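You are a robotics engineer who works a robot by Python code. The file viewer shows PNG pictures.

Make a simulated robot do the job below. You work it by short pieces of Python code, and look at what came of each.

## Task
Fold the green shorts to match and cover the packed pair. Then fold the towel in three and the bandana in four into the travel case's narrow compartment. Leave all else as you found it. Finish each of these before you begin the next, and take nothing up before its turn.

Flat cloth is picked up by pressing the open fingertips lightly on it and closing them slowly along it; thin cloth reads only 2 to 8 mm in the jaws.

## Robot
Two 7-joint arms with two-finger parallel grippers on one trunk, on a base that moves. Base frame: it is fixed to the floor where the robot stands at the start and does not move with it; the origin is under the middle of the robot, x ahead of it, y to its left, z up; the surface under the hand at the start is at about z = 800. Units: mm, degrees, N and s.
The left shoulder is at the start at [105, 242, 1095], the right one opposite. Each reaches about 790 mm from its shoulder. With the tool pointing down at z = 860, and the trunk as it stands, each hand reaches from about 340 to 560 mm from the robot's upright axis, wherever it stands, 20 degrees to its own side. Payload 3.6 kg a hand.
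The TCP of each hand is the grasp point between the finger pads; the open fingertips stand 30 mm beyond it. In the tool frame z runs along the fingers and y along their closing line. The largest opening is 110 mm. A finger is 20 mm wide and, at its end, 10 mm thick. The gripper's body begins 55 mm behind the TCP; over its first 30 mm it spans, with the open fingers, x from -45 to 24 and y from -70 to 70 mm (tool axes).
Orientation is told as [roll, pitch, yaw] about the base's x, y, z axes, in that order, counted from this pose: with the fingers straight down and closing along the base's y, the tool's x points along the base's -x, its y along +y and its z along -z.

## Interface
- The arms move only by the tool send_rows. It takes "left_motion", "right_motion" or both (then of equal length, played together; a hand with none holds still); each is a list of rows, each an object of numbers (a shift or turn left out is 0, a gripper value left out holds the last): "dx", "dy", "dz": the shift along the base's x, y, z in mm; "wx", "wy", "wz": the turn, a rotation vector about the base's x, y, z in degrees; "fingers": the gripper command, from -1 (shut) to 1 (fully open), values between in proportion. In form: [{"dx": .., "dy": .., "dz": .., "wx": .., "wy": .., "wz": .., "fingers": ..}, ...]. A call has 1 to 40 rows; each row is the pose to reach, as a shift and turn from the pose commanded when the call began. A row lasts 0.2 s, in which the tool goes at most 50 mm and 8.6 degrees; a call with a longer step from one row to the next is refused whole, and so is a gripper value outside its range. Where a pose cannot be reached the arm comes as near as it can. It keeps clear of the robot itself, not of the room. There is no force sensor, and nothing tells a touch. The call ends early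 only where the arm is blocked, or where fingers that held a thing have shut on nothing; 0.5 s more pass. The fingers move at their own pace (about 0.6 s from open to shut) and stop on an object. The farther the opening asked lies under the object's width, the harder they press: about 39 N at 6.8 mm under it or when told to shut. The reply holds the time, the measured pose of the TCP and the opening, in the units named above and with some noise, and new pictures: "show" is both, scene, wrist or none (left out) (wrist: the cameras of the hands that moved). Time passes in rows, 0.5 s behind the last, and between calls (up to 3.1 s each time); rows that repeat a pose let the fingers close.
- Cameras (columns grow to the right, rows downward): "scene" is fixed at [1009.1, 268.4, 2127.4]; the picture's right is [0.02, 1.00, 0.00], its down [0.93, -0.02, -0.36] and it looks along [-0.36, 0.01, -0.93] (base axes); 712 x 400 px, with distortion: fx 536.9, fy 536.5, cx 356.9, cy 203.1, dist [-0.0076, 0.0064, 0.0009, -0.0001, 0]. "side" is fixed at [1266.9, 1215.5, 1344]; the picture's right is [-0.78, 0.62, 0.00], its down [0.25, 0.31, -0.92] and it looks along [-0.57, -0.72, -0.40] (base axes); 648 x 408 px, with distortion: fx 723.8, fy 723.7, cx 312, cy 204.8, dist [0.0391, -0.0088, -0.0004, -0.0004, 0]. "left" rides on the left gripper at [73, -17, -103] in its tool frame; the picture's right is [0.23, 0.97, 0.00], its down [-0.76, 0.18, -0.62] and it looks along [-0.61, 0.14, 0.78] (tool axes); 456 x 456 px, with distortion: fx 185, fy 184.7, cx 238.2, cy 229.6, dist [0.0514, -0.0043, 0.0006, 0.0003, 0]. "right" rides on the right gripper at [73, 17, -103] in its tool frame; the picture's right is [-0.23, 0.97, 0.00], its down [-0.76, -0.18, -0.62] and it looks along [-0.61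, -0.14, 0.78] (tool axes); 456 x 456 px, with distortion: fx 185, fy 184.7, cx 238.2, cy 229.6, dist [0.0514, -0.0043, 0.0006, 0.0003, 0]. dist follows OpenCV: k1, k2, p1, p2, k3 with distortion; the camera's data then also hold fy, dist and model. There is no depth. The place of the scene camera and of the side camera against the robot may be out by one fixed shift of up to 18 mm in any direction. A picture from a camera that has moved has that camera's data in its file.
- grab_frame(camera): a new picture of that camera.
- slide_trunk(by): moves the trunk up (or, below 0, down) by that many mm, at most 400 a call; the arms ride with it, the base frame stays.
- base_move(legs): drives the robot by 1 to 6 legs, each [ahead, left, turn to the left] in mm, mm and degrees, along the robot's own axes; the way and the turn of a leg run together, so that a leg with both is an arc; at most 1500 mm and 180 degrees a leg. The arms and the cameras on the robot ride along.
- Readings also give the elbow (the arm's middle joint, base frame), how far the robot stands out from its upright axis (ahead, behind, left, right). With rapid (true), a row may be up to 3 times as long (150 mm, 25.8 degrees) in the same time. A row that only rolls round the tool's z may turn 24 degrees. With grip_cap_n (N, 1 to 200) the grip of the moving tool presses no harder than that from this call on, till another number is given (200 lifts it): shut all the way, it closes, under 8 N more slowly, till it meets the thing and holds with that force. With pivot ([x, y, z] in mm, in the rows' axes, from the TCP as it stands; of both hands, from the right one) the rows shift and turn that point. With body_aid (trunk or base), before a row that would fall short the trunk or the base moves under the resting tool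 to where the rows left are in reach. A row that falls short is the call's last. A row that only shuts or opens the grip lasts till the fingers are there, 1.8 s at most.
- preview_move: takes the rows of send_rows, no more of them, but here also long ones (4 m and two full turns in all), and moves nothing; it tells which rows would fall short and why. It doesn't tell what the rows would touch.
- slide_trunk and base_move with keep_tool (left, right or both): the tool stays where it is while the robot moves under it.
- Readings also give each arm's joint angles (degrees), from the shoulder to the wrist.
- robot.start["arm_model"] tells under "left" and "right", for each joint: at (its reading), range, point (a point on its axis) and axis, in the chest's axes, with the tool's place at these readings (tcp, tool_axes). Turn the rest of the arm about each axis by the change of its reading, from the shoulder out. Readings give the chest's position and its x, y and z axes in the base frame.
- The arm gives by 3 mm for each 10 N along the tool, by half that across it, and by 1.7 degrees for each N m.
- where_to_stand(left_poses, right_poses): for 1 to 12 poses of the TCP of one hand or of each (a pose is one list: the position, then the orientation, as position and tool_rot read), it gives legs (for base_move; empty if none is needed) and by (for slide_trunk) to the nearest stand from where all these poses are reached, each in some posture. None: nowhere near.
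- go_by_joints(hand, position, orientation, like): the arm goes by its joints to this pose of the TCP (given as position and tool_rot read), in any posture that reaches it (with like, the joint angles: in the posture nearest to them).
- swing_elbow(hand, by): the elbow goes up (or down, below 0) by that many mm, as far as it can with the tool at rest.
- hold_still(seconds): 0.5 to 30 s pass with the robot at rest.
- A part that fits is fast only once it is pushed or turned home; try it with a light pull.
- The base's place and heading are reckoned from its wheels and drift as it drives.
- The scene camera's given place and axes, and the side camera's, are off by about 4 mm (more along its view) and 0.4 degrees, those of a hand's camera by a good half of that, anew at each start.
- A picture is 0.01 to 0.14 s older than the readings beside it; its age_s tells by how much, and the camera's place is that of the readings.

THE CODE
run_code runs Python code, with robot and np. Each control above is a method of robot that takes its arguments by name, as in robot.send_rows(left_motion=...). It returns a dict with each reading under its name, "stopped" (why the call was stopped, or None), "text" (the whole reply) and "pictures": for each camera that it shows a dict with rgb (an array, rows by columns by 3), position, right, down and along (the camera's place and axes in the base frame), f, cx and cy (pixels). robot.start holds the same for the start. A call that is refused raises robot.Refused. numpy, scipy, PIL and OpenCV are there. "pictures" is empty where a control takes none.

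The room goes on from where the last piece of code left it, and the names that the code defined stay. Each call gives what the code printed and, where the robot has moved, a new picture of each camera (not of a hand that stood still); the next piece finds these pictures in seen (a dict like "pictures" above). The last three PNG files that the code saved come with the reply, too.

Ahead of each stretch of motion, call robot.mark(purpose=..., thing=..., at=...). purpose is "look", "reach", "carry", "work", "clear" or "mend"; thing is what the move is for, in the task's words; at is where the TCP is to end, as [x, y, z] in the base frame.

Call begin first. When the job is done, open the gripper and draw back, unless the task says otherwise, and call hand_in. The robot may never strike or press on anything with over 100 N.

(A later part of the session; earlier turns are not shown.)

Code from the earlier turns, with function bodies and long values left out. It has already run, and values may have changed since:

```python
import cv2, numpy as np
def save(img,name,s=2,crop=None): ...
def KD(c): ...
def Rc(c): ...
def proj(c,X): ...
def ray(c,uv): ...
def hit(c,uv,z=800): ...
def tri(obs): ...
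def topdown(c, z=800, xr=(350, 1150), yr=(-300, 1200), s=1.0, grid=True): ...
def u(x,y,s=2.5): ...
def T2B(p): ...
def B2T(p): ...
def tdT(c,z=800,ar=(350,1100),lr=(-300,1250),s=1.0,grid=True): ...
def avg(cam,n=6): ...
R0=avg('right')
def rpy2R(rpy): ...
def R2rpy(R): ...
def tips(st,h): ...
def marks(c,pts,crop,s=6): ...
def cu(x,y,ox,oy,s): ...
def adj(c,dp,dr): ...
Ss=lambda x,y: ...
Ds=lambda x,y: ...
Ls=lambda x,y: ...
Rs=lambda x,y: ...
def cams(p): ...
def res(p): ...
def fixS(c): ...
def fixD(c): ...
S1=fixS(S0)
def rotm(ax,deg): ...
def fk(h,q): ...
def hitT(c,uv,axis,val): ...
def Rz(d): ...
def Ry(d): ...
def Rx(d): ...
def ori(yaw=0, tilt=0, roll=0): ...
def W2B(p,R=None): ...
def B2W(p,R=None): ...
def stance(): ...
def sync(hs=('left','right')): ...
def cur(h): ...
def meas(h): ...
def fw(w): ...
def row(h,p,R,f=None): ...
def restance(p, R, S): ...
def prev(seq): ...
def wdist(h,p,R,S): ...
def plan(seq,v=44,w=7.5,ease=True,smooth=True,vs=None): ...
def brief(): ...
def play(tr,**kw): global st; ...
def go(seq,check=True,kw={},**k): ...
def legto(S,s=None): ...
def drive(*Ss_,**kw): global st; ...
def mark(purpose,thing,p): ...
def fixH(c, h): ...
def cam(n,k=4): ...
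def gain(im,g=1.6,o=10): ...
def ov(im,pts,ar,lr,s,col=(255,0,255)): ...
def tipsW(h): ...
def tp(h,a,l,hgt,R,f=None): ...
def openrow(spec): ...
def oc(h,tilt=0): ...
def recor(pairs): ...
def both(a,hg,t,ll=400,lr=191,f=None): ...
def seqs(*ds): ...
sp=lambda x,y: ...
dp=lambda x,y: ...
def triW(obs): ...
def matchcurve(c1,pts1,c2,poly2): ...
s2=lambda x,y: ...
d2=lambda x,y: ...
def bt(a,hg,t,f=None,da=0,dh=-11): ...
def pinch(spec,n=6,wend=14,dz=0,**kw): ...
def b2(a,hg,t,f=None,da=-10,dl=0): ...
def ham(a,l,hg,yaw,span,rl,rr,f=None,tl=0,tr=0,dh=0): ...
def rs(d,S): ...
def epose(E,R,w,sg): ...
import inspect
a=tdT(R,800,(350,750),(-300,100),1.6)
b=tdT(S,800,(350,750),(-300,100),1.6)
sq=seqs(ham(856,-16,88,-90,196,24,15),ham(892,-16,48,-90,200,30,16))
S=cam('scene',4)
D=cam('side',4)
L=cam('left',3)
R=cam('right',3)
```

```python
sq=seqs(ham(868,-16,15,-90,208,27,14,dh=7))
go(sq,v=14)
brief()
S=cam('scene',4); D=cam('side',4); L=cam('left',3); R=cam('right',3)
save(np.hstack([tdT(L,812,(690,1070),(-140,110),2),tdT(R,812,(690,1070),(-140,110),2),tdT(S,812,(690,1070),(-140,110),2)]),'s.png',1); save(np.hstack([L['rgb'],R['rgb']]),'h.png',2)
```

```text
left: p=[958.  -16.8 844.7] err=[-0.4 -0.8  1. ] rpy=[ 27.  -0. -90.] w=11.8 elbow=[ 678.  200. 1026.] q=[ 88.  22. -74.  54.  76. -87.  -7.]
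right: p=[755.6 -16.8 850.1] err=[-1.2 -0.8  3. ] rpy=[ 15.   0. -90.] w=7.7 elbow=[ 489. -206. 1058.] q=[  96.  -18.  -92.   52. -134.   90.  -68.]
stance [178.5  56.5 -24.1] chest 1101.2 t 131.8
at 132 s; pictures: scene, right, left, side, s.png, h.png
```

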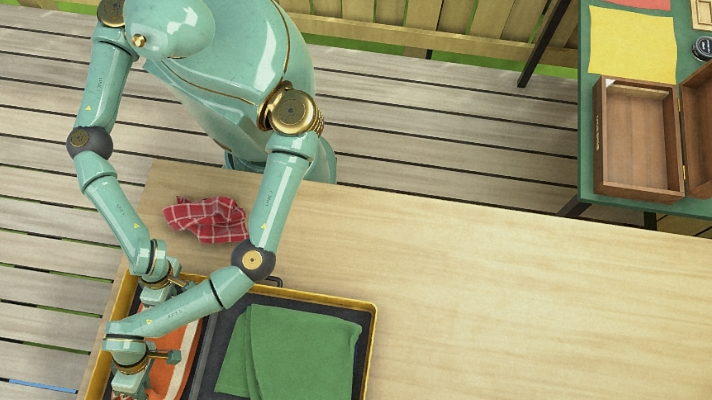

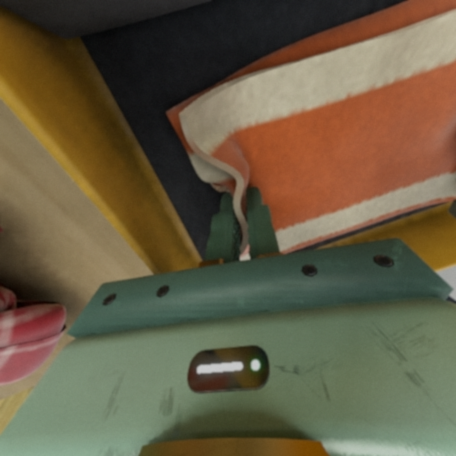

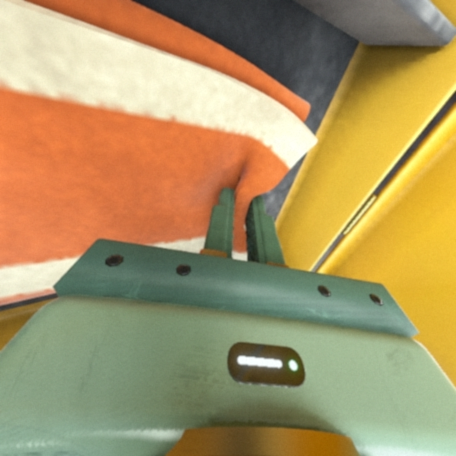

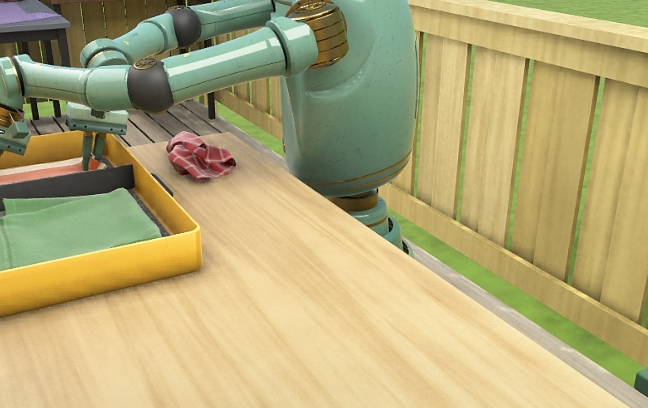

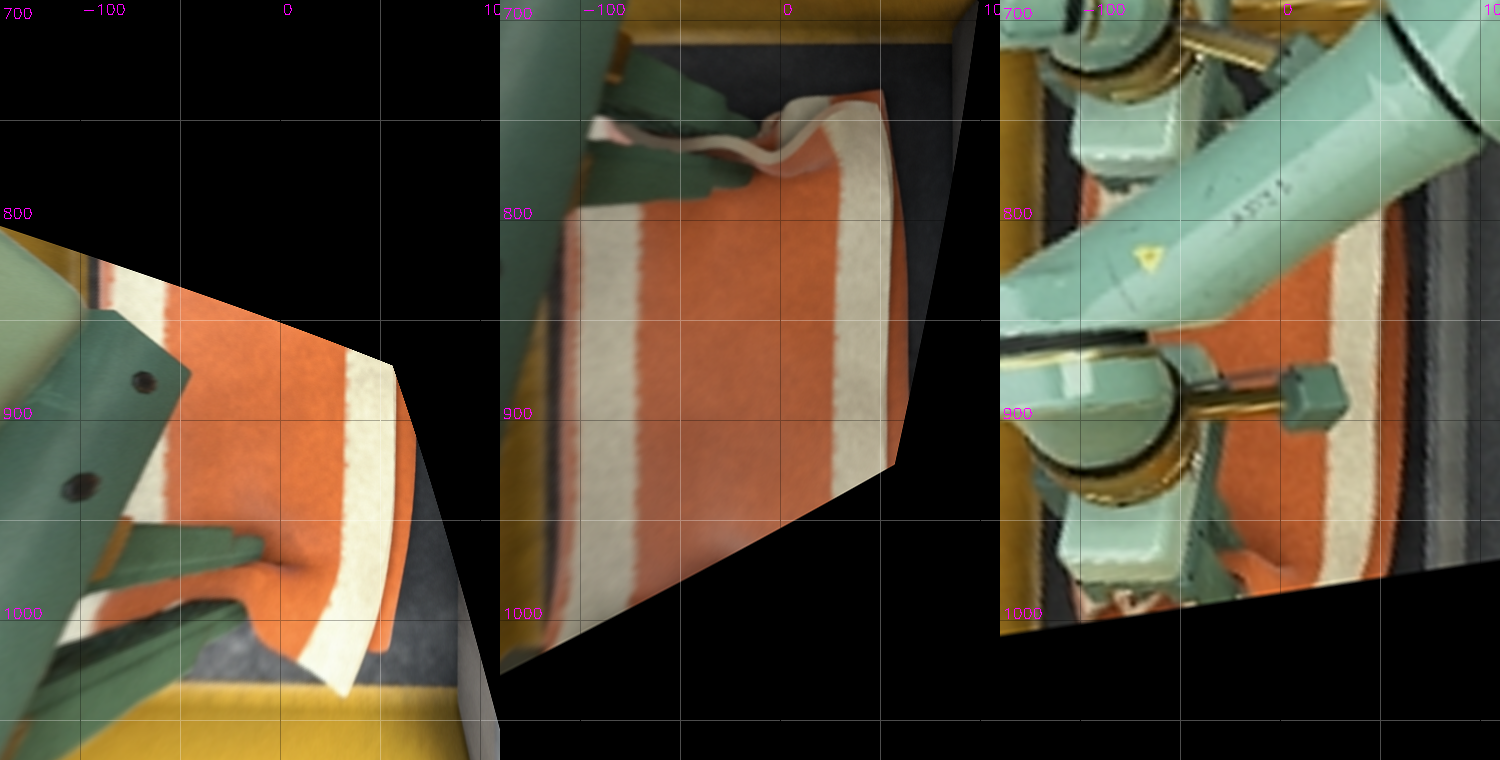

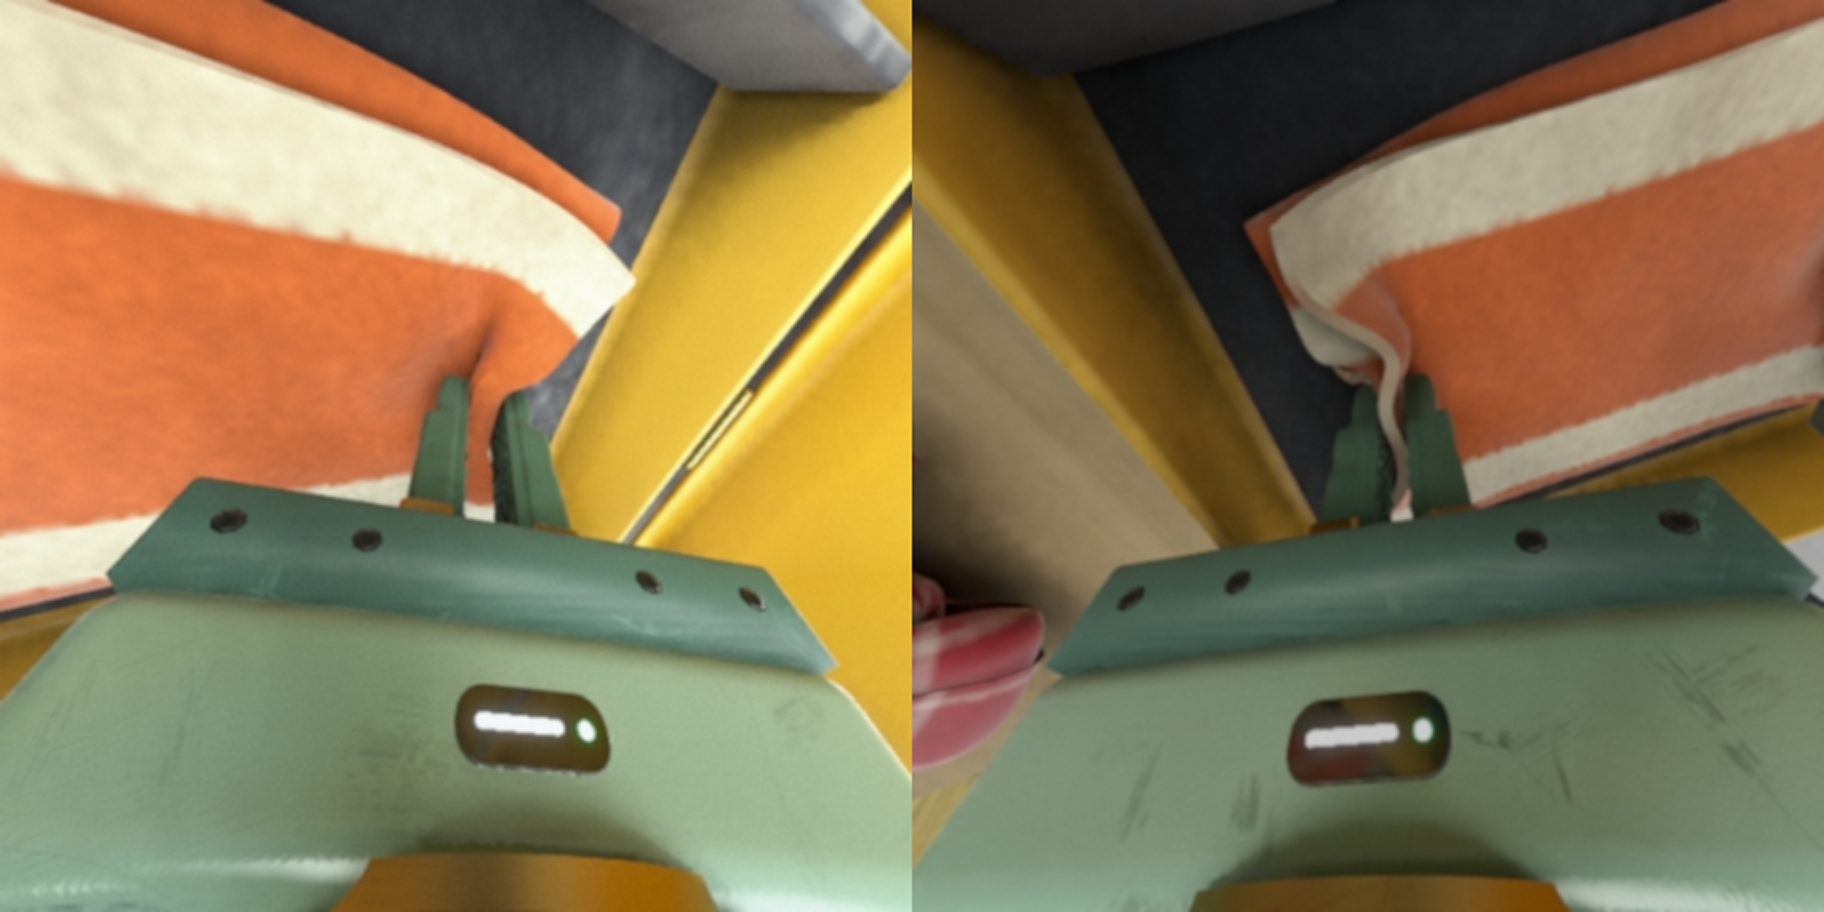

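```python
mark('clear','towel',np.array([868,-16,920.]))
pl,Rl=cur('left');pr,Rr=cur('right')
play({'left':[(pl+np.array([10,0,6.]),Rl,fw(34))],'right':[(pr+np.array([0,0,7.]),Rr,fw(28))]})
L=cam('left',2); R=cam('right',2)
save(np.hstack([L['rgb'],R['rgb']]),'h0.png',2)
brief()
```

```text
left: p=[968.  -16.  850.2] err=[-0.4  0.   0.5] rpy=[ 27.  -0. -90.] w=33.9 elbow=[ 677.  190. 1031.] q=[ 90.  20. -74.  49.  77. -87. -11.]
right: p=[754.6 -17.1 854.9] err=[-2.2 -1.1  0.8] rpy=[ 14.   0. -90.] w=27.7 elbow=[ 489. -206. 1061.] q=[  97.  -19.  -92.   52. -133.   91.  -69.]
stance [178.5  56.5 -24.1] chest 1101.1 t 133.0
at 133 s; pictures: scene, right, left, side, h0.png
```

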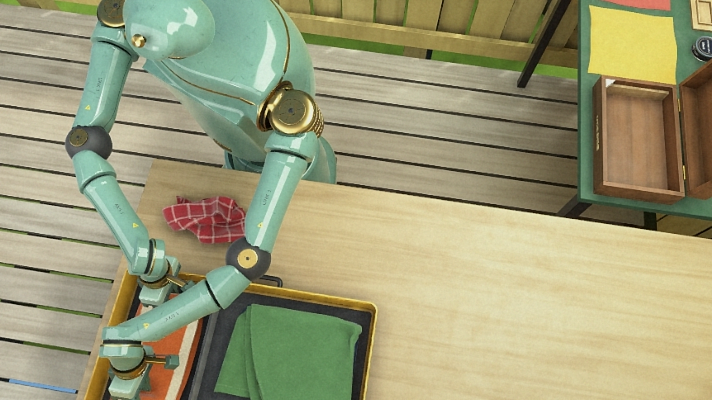

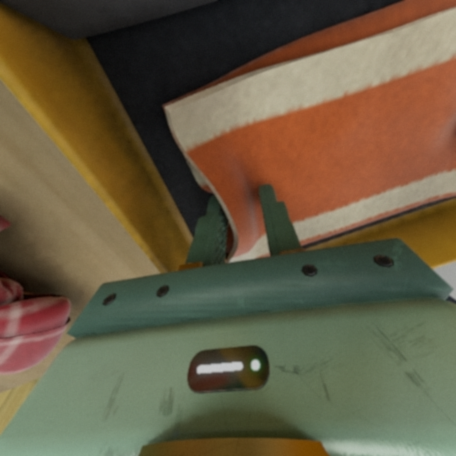

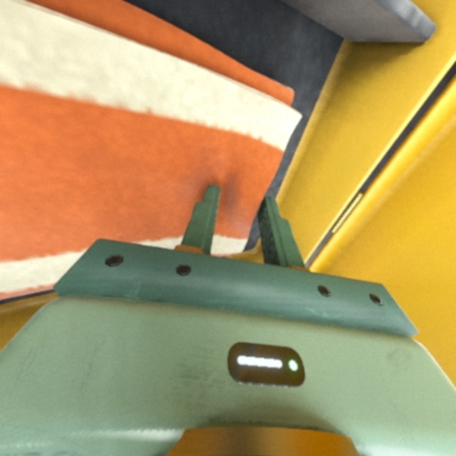

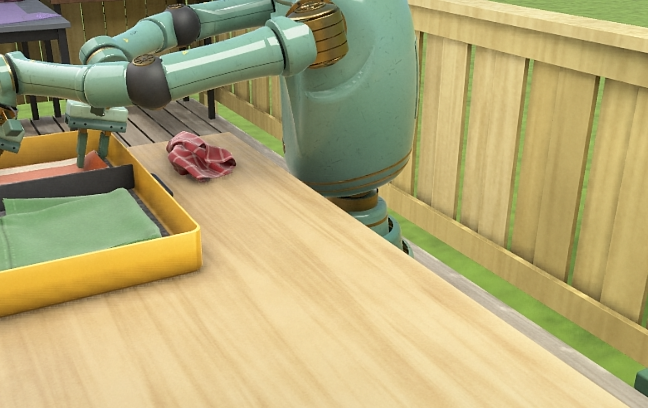

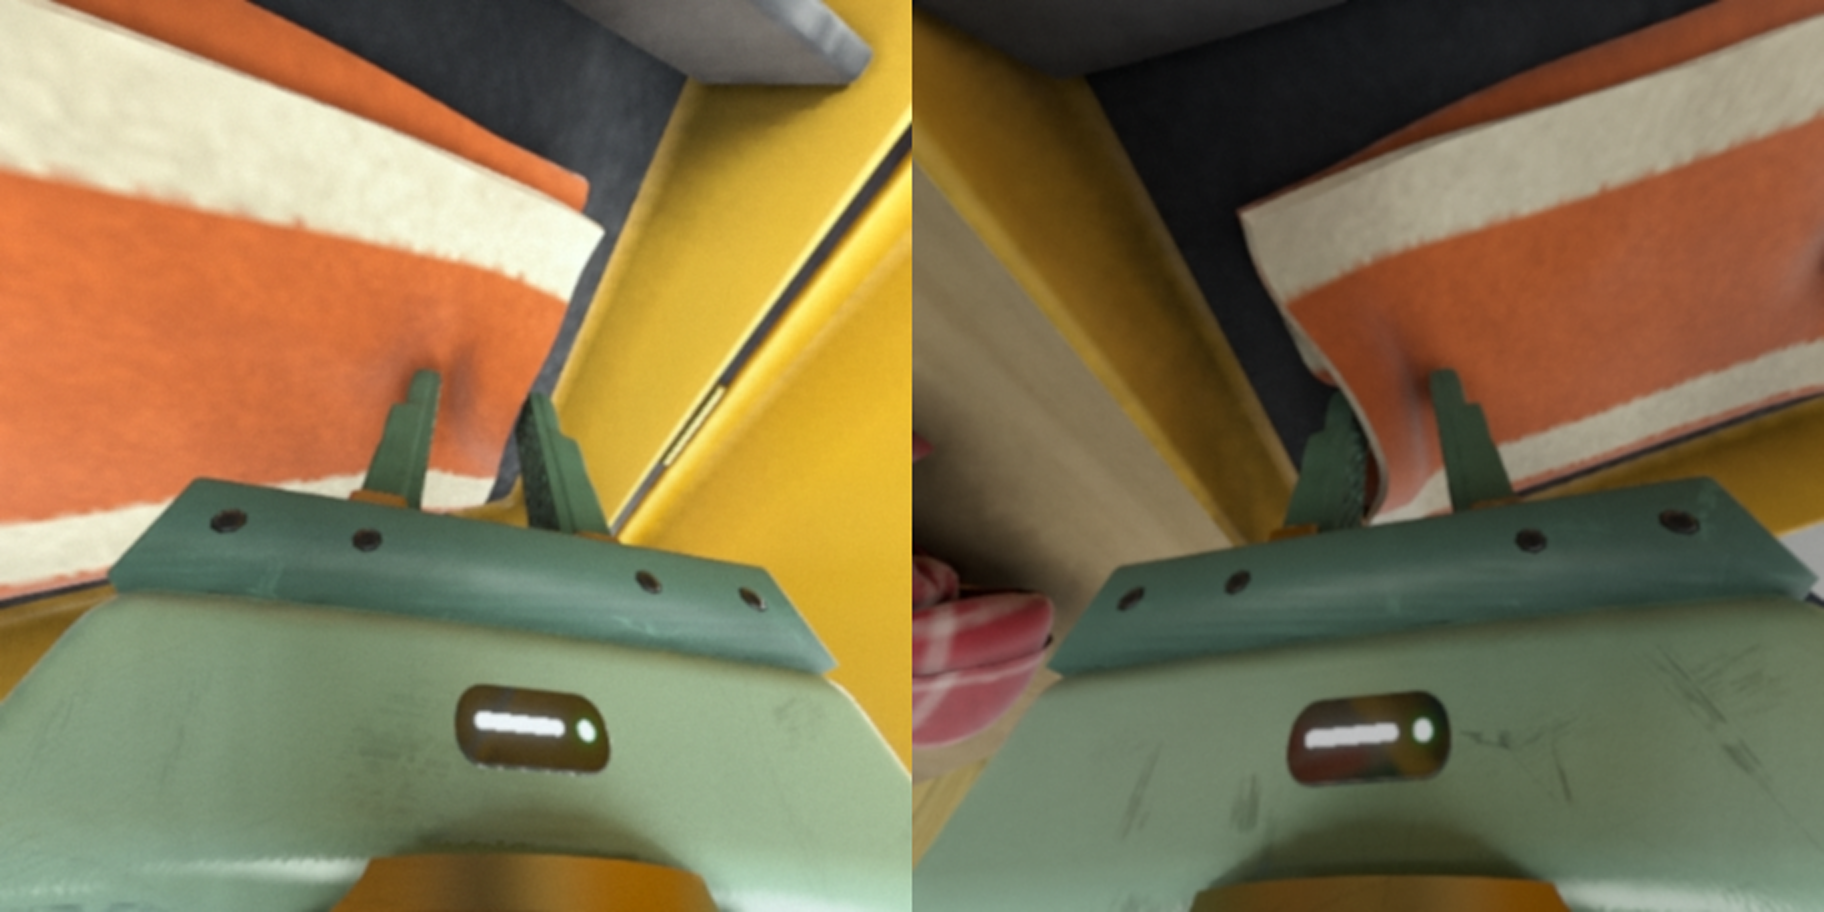

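```python
sq={'left':[tp('left',972,-16,70,ori(-90,0,27),fw(36)),tp('left',925,0,135,ori(-85,0,22),fw(40))],
    'right':[tp('right',748,-16,70,ori(-90,0,13),fw(28)),tp('right',700,-35,140,ori(-85,0,8),fw(40))]}
go(sq,v=36)
brief()
S=cam('scene',4); D=cam('side',4); L=cam('left',3); R=cam('right',3)
save(np.hstack([tdT(L,812,(690,1070),(-140,110),2),tdT(R,812,(690,1070),(-140,110),2),tdT(S,812,(690,1070),(-140,110),2)]),'s.png',1); save(np.hstack([L['rgb'],R['rgb']]),'h.png',2)
```

```text
left: p=[914.4  -1.2 957.7] err=[ 0.6 -0.2 -0.1] rpy=[ 22.  -0. -85.] w=41.3 elbow=[ 687.  230. 1075.] q=[  97.   28.  -70.   69.   96. -115.   12.]
right: p=[693.7 -36.1 972.1] err=[-2.1 -0.7  1.4] rpy=[  8.   0. -85.] w=40.6 elbow=[ 483. -262. 1136.] q=[ 111.   -8.  -87.   72. -125.  108.  -73.]
stance [178.5  56.5 -24.1] chest 1101.4 t 134.6
at 135 s; pictures: scene, right, left, side, s.png, h.png
```

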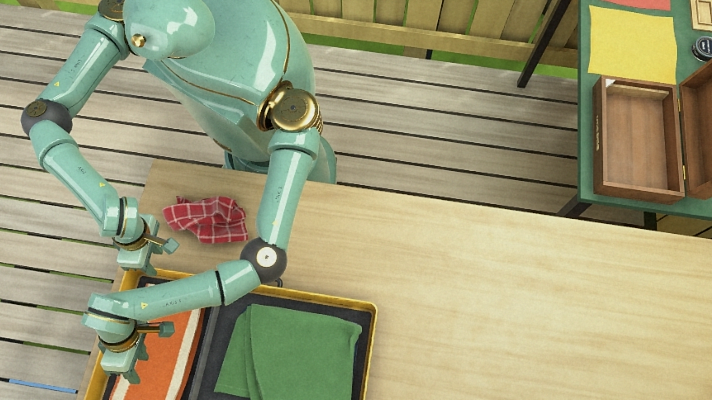

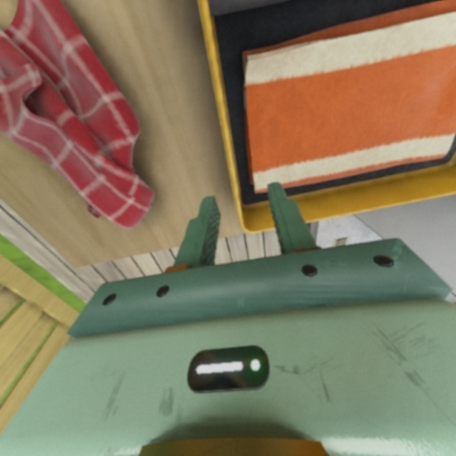

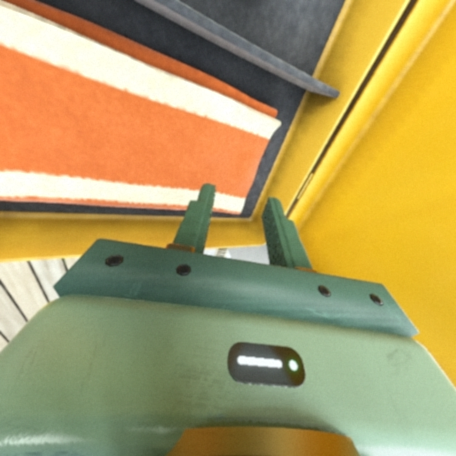

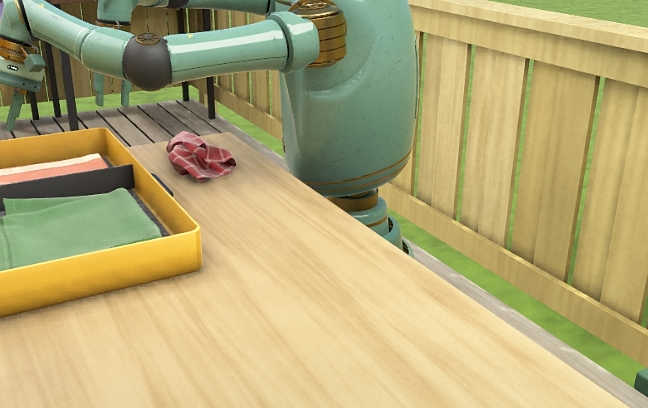

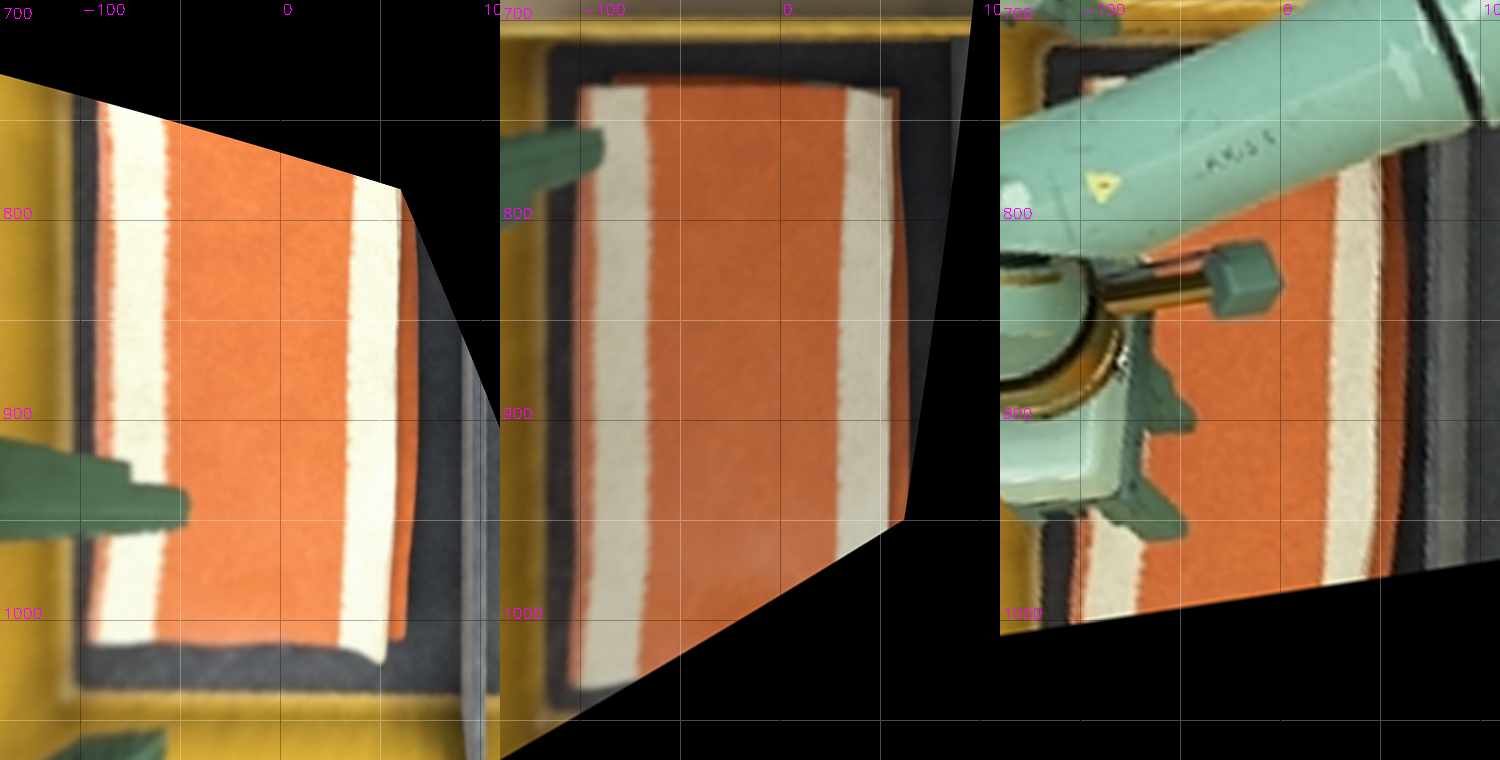

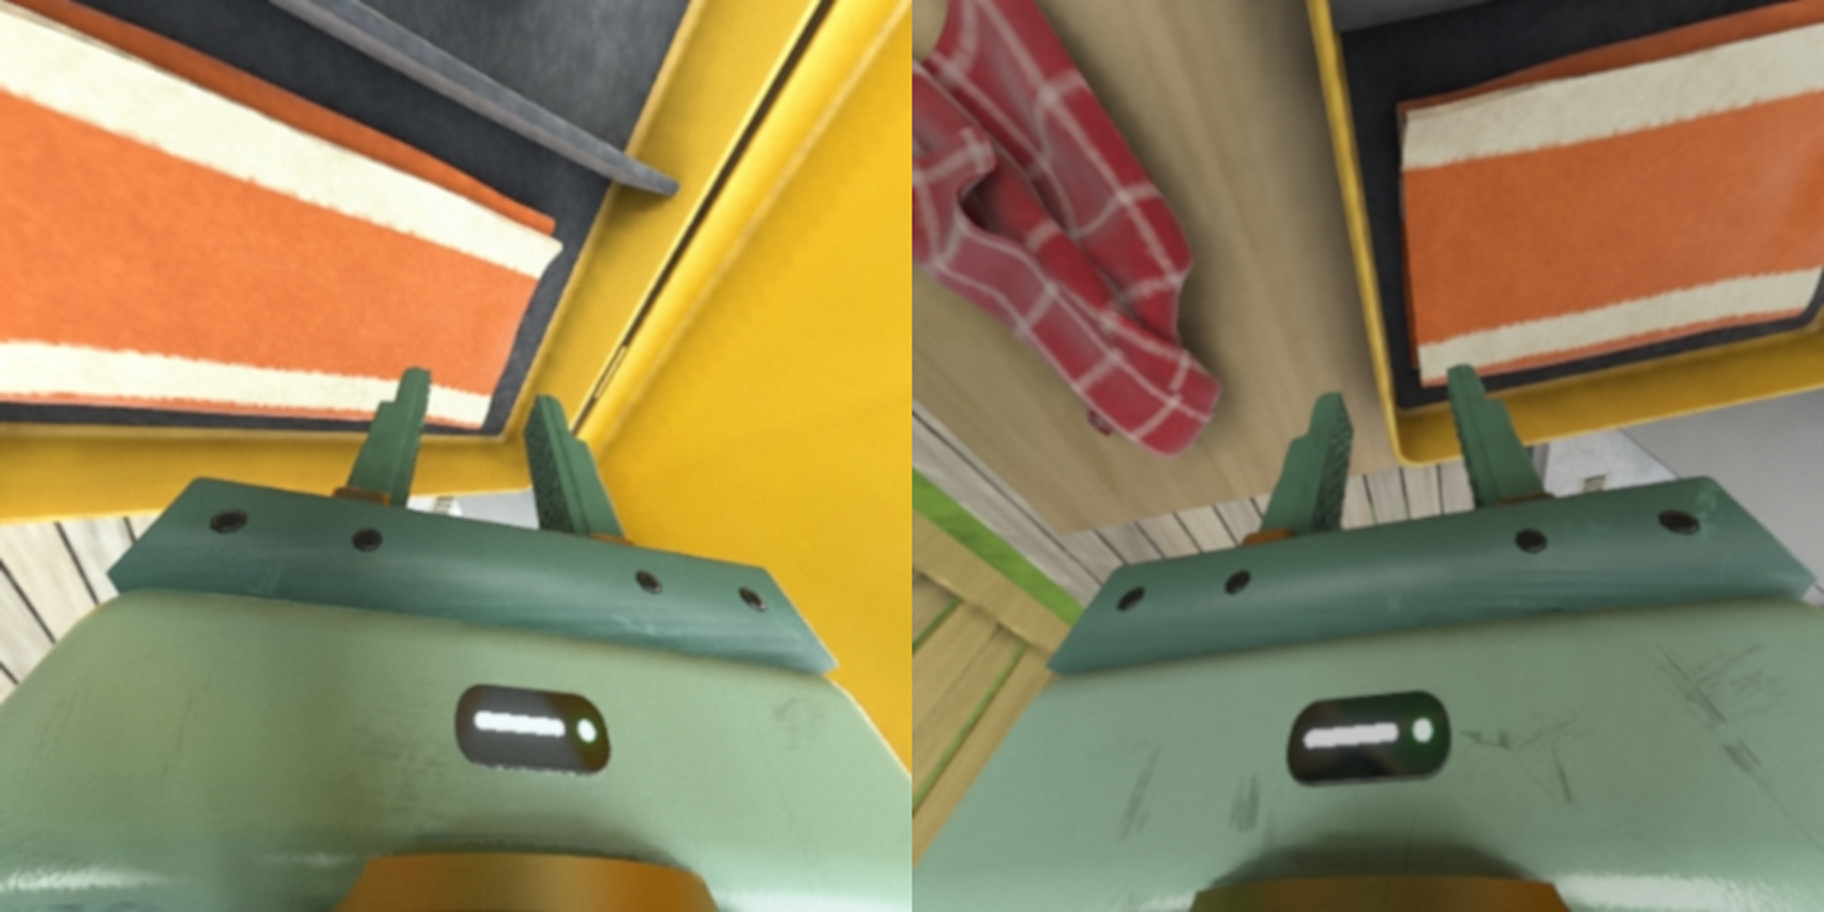

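```python
Rb1=cam('right',8); Sb=cam('scene',12); Db=cam('side',12)
def gam(im,g=0.7): return (255*(im/255.)**g).astype(np.uint8)
save(gam(R0['rgb']),'a.png',3)
save(np.vstack([gam(tdT(Sb,815,(440,640),(-150,150),4,False)),gam(tdT(R0,815,(440,640),(-150,150),4,False))]),'b.png',1)
save(gam(Db['rgb']),'c.png',12,(155,122,250,192))
print(B2T(R0['position']),B2W(Rb1['position']))
```

```text
[ 373.53656708   20.60104503 1082.6       ] [ 667.42660463   16.53696089 1075.8       ]
at 135 s; pictures: a.png, b.png, c.png
```

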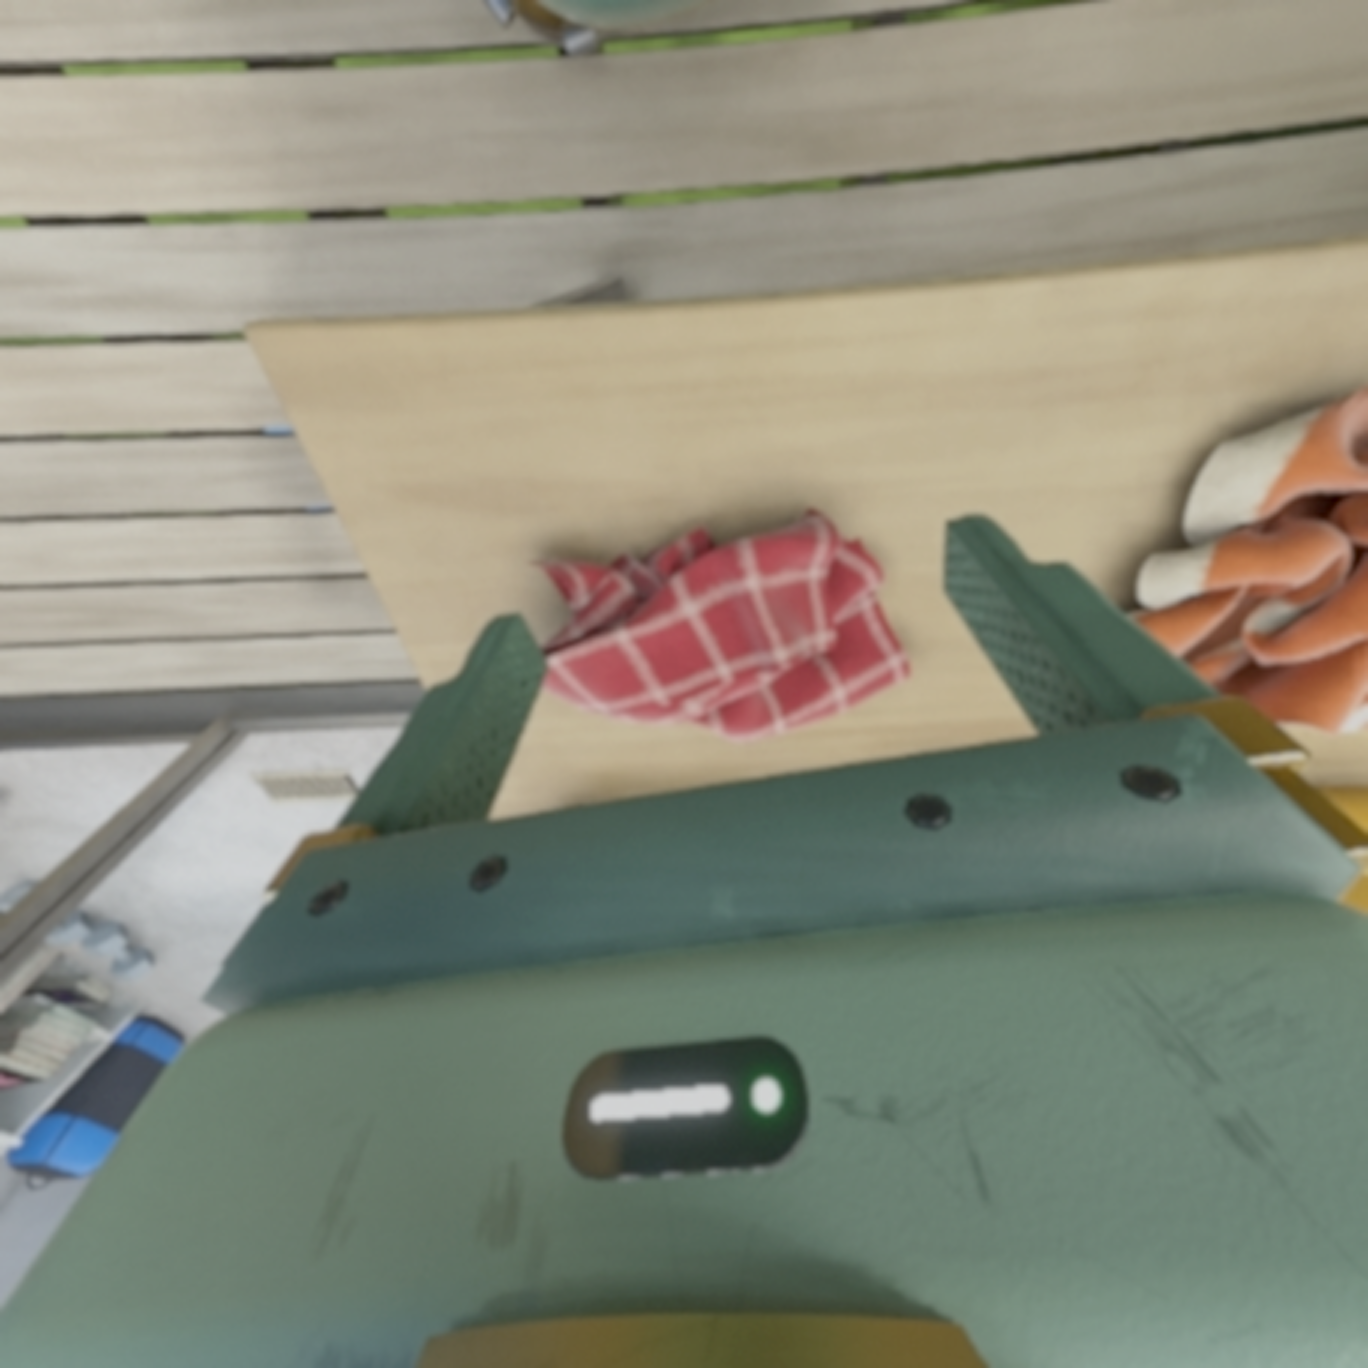

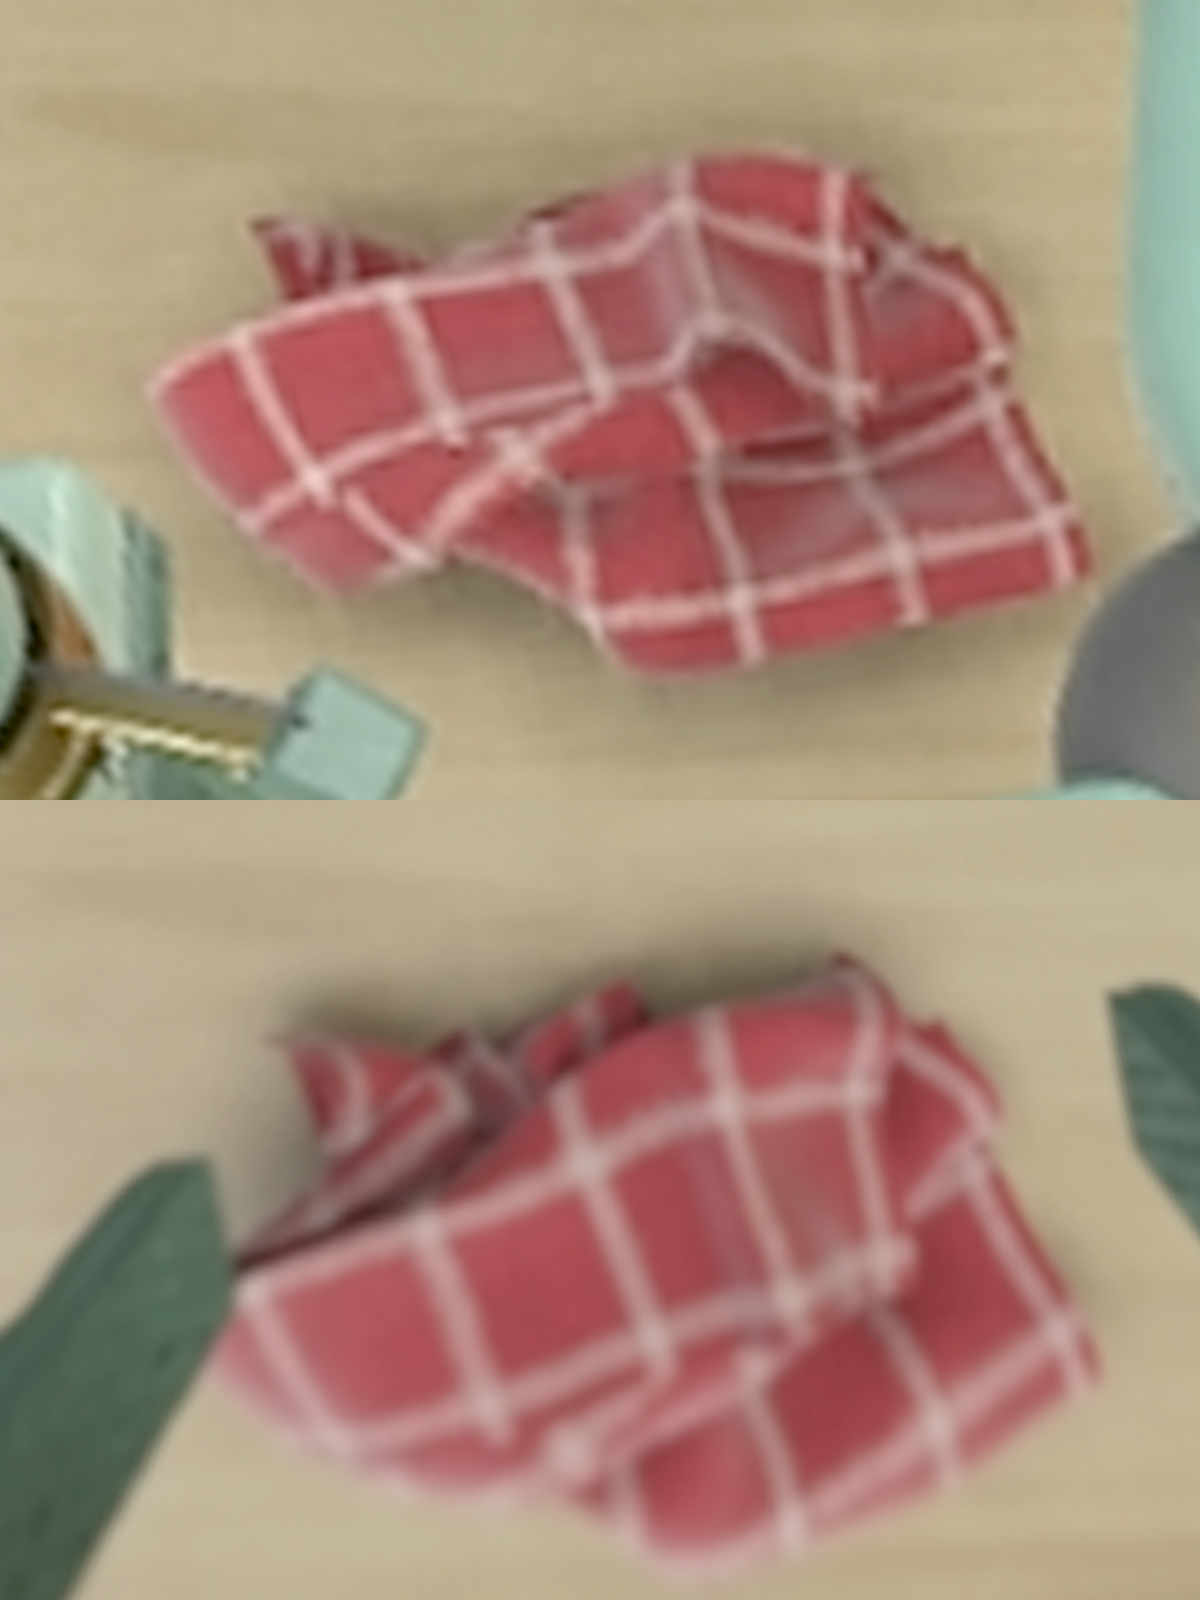

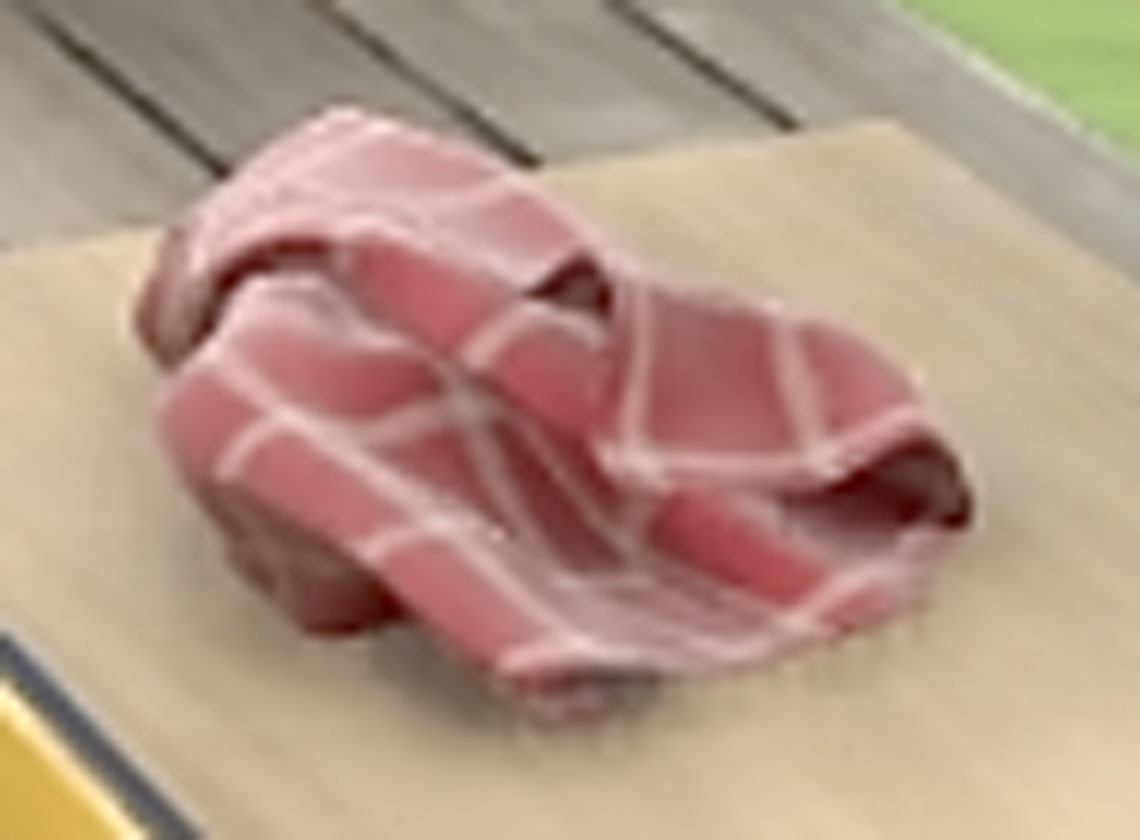

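```python
mark('reach','bandana',np.array([530,70,900.]))
S3=(70,0,0)
sq=seqs(rs({'left':tp('left',640,170,140,ori(-88,0,8),fw(45)),'right':tp('right',500,-20,140,ori(-35,0,0),fw(45))},S3),
        rs({'left':tp('left',535,110,110,ori(-90,0,0),fw(45)),'right':tp('right',500,-110,105,ori(-10,0,0),fw(45))},S3))
print(prev(sq))
drive(S3)
brief()
L=cam('left',3); R=cam('right',3);Rb2=R
save(np.hstack([L['rgb'],R['rgb']]),'h.png',2)
```

```text
every row is in reach
left: p=[765.3 240.1 958. ] err=[0. 0. 0.] rpy=[ 22.  -0. -62.] w=41.3 elbow=[ 465.  363. 1075.] q=[  97.   28.  -71.   69.   96. -115.   12.]
right: p=[577.8 120.2 972. ] err=[0. 0. 0.] rpy=[  8.   0. -61.] w=40.6 elbow=[ 474. -171. 1136.] q=[ 111.   -8.  -87.   72. -125.  108.  -73.]
stance [71.8 -1.  -0.5] chest 1101.4 t 136.6
at 137 s; pictures: scene, right, left, side, h.png
```

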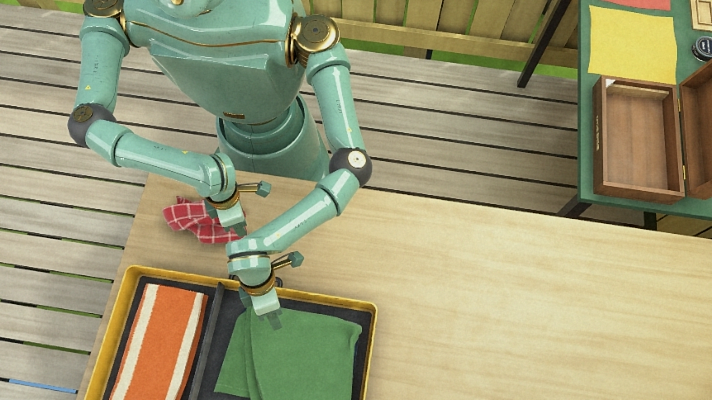

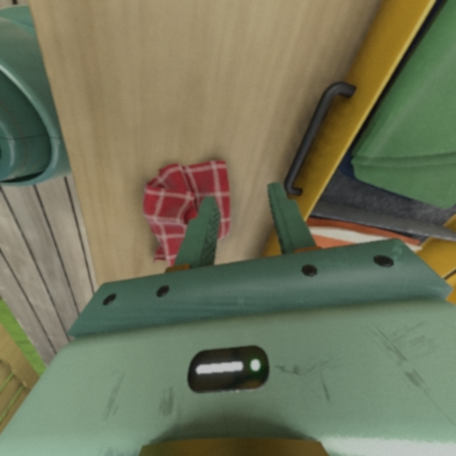

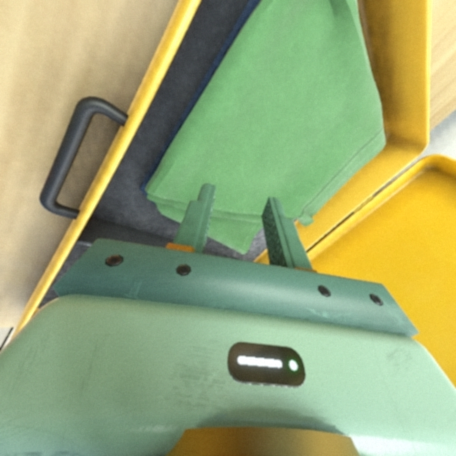

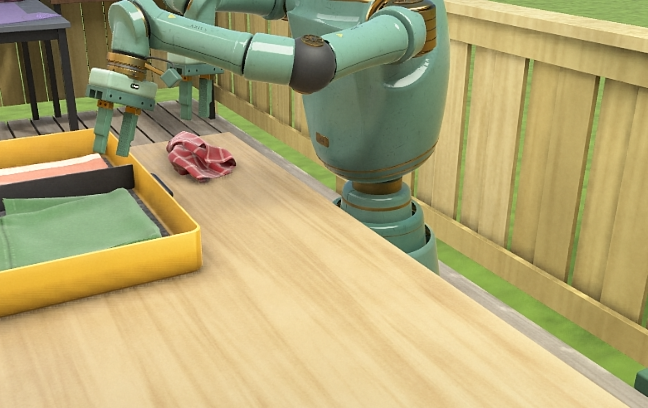

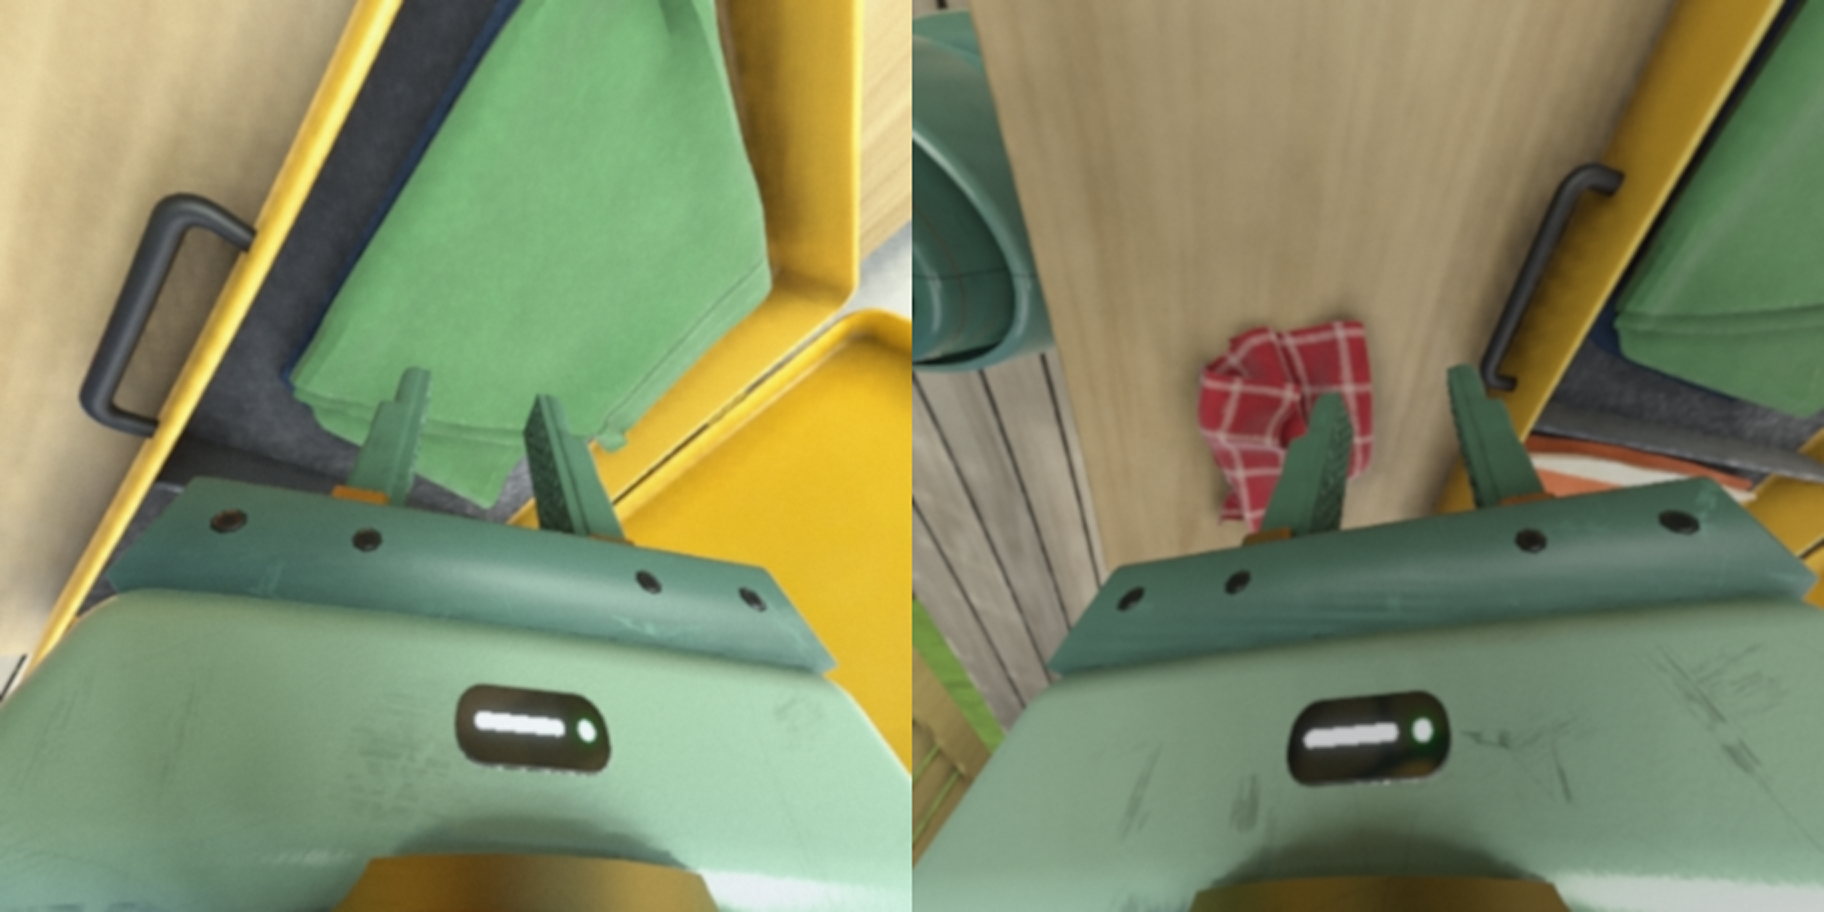

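```python
Lb2=L
sq=seqs({'left':tp('left',650,190,135,ori(-70,0,10),fw(45)),'right':tp('right',520,-10,135,ori(-35,0,3),fw(45))},
        {'left':tp('left',535,95,90,ori(-80,0,0),fw(45)),'right':tp('right',495,-115,85,ori(-10,0,0),fw(45))})
go(sq,v=44)
brief()
Lb3=cam('left',8); Rb3=cam('right',8);S=cam('scene',4)
save(np.hstack([Lb3['rgb'][:300],Rb3['rgb'][:300]]),'h.png',2)
save(np.hstack([tdT(Lb3,800,(370,720),(-220,250),1.4),tdT(Rb3,800,(370,720),(-220,250),1.4)]),'a.png',1)
save(np.hstack([tdT(Rb2,800,(370,720),(-220,250),1.4),tdT(Sb,800,(370,720),(-220,250),1.4)]),'b.png',1)
```

```text
left: p=[534.9  94.1 915.3] err=[-0.1 -0.9  0.3] rpy=[  0.   0. -80.] w=44.2 elbow=[ 460.  371. 1070.] q=[  97.   30.  -81.  111.  128. -121.   42.]
right: p=[ 495.2 -116.1  916.1] err=[ 0.2 -1.1  0.1] rpy=[ -0.   0. -10.] w=43.7 elbow=[ 442. -399. 1126.] q=[ 110.   35.  -96.  121. -119.  104. -117.]
stance [71.8 -1.1 -0.5] chest 1101.7 t 138.8
at 139 s; pictures: scene, right, left, side, h.png, a.png, b.png
```

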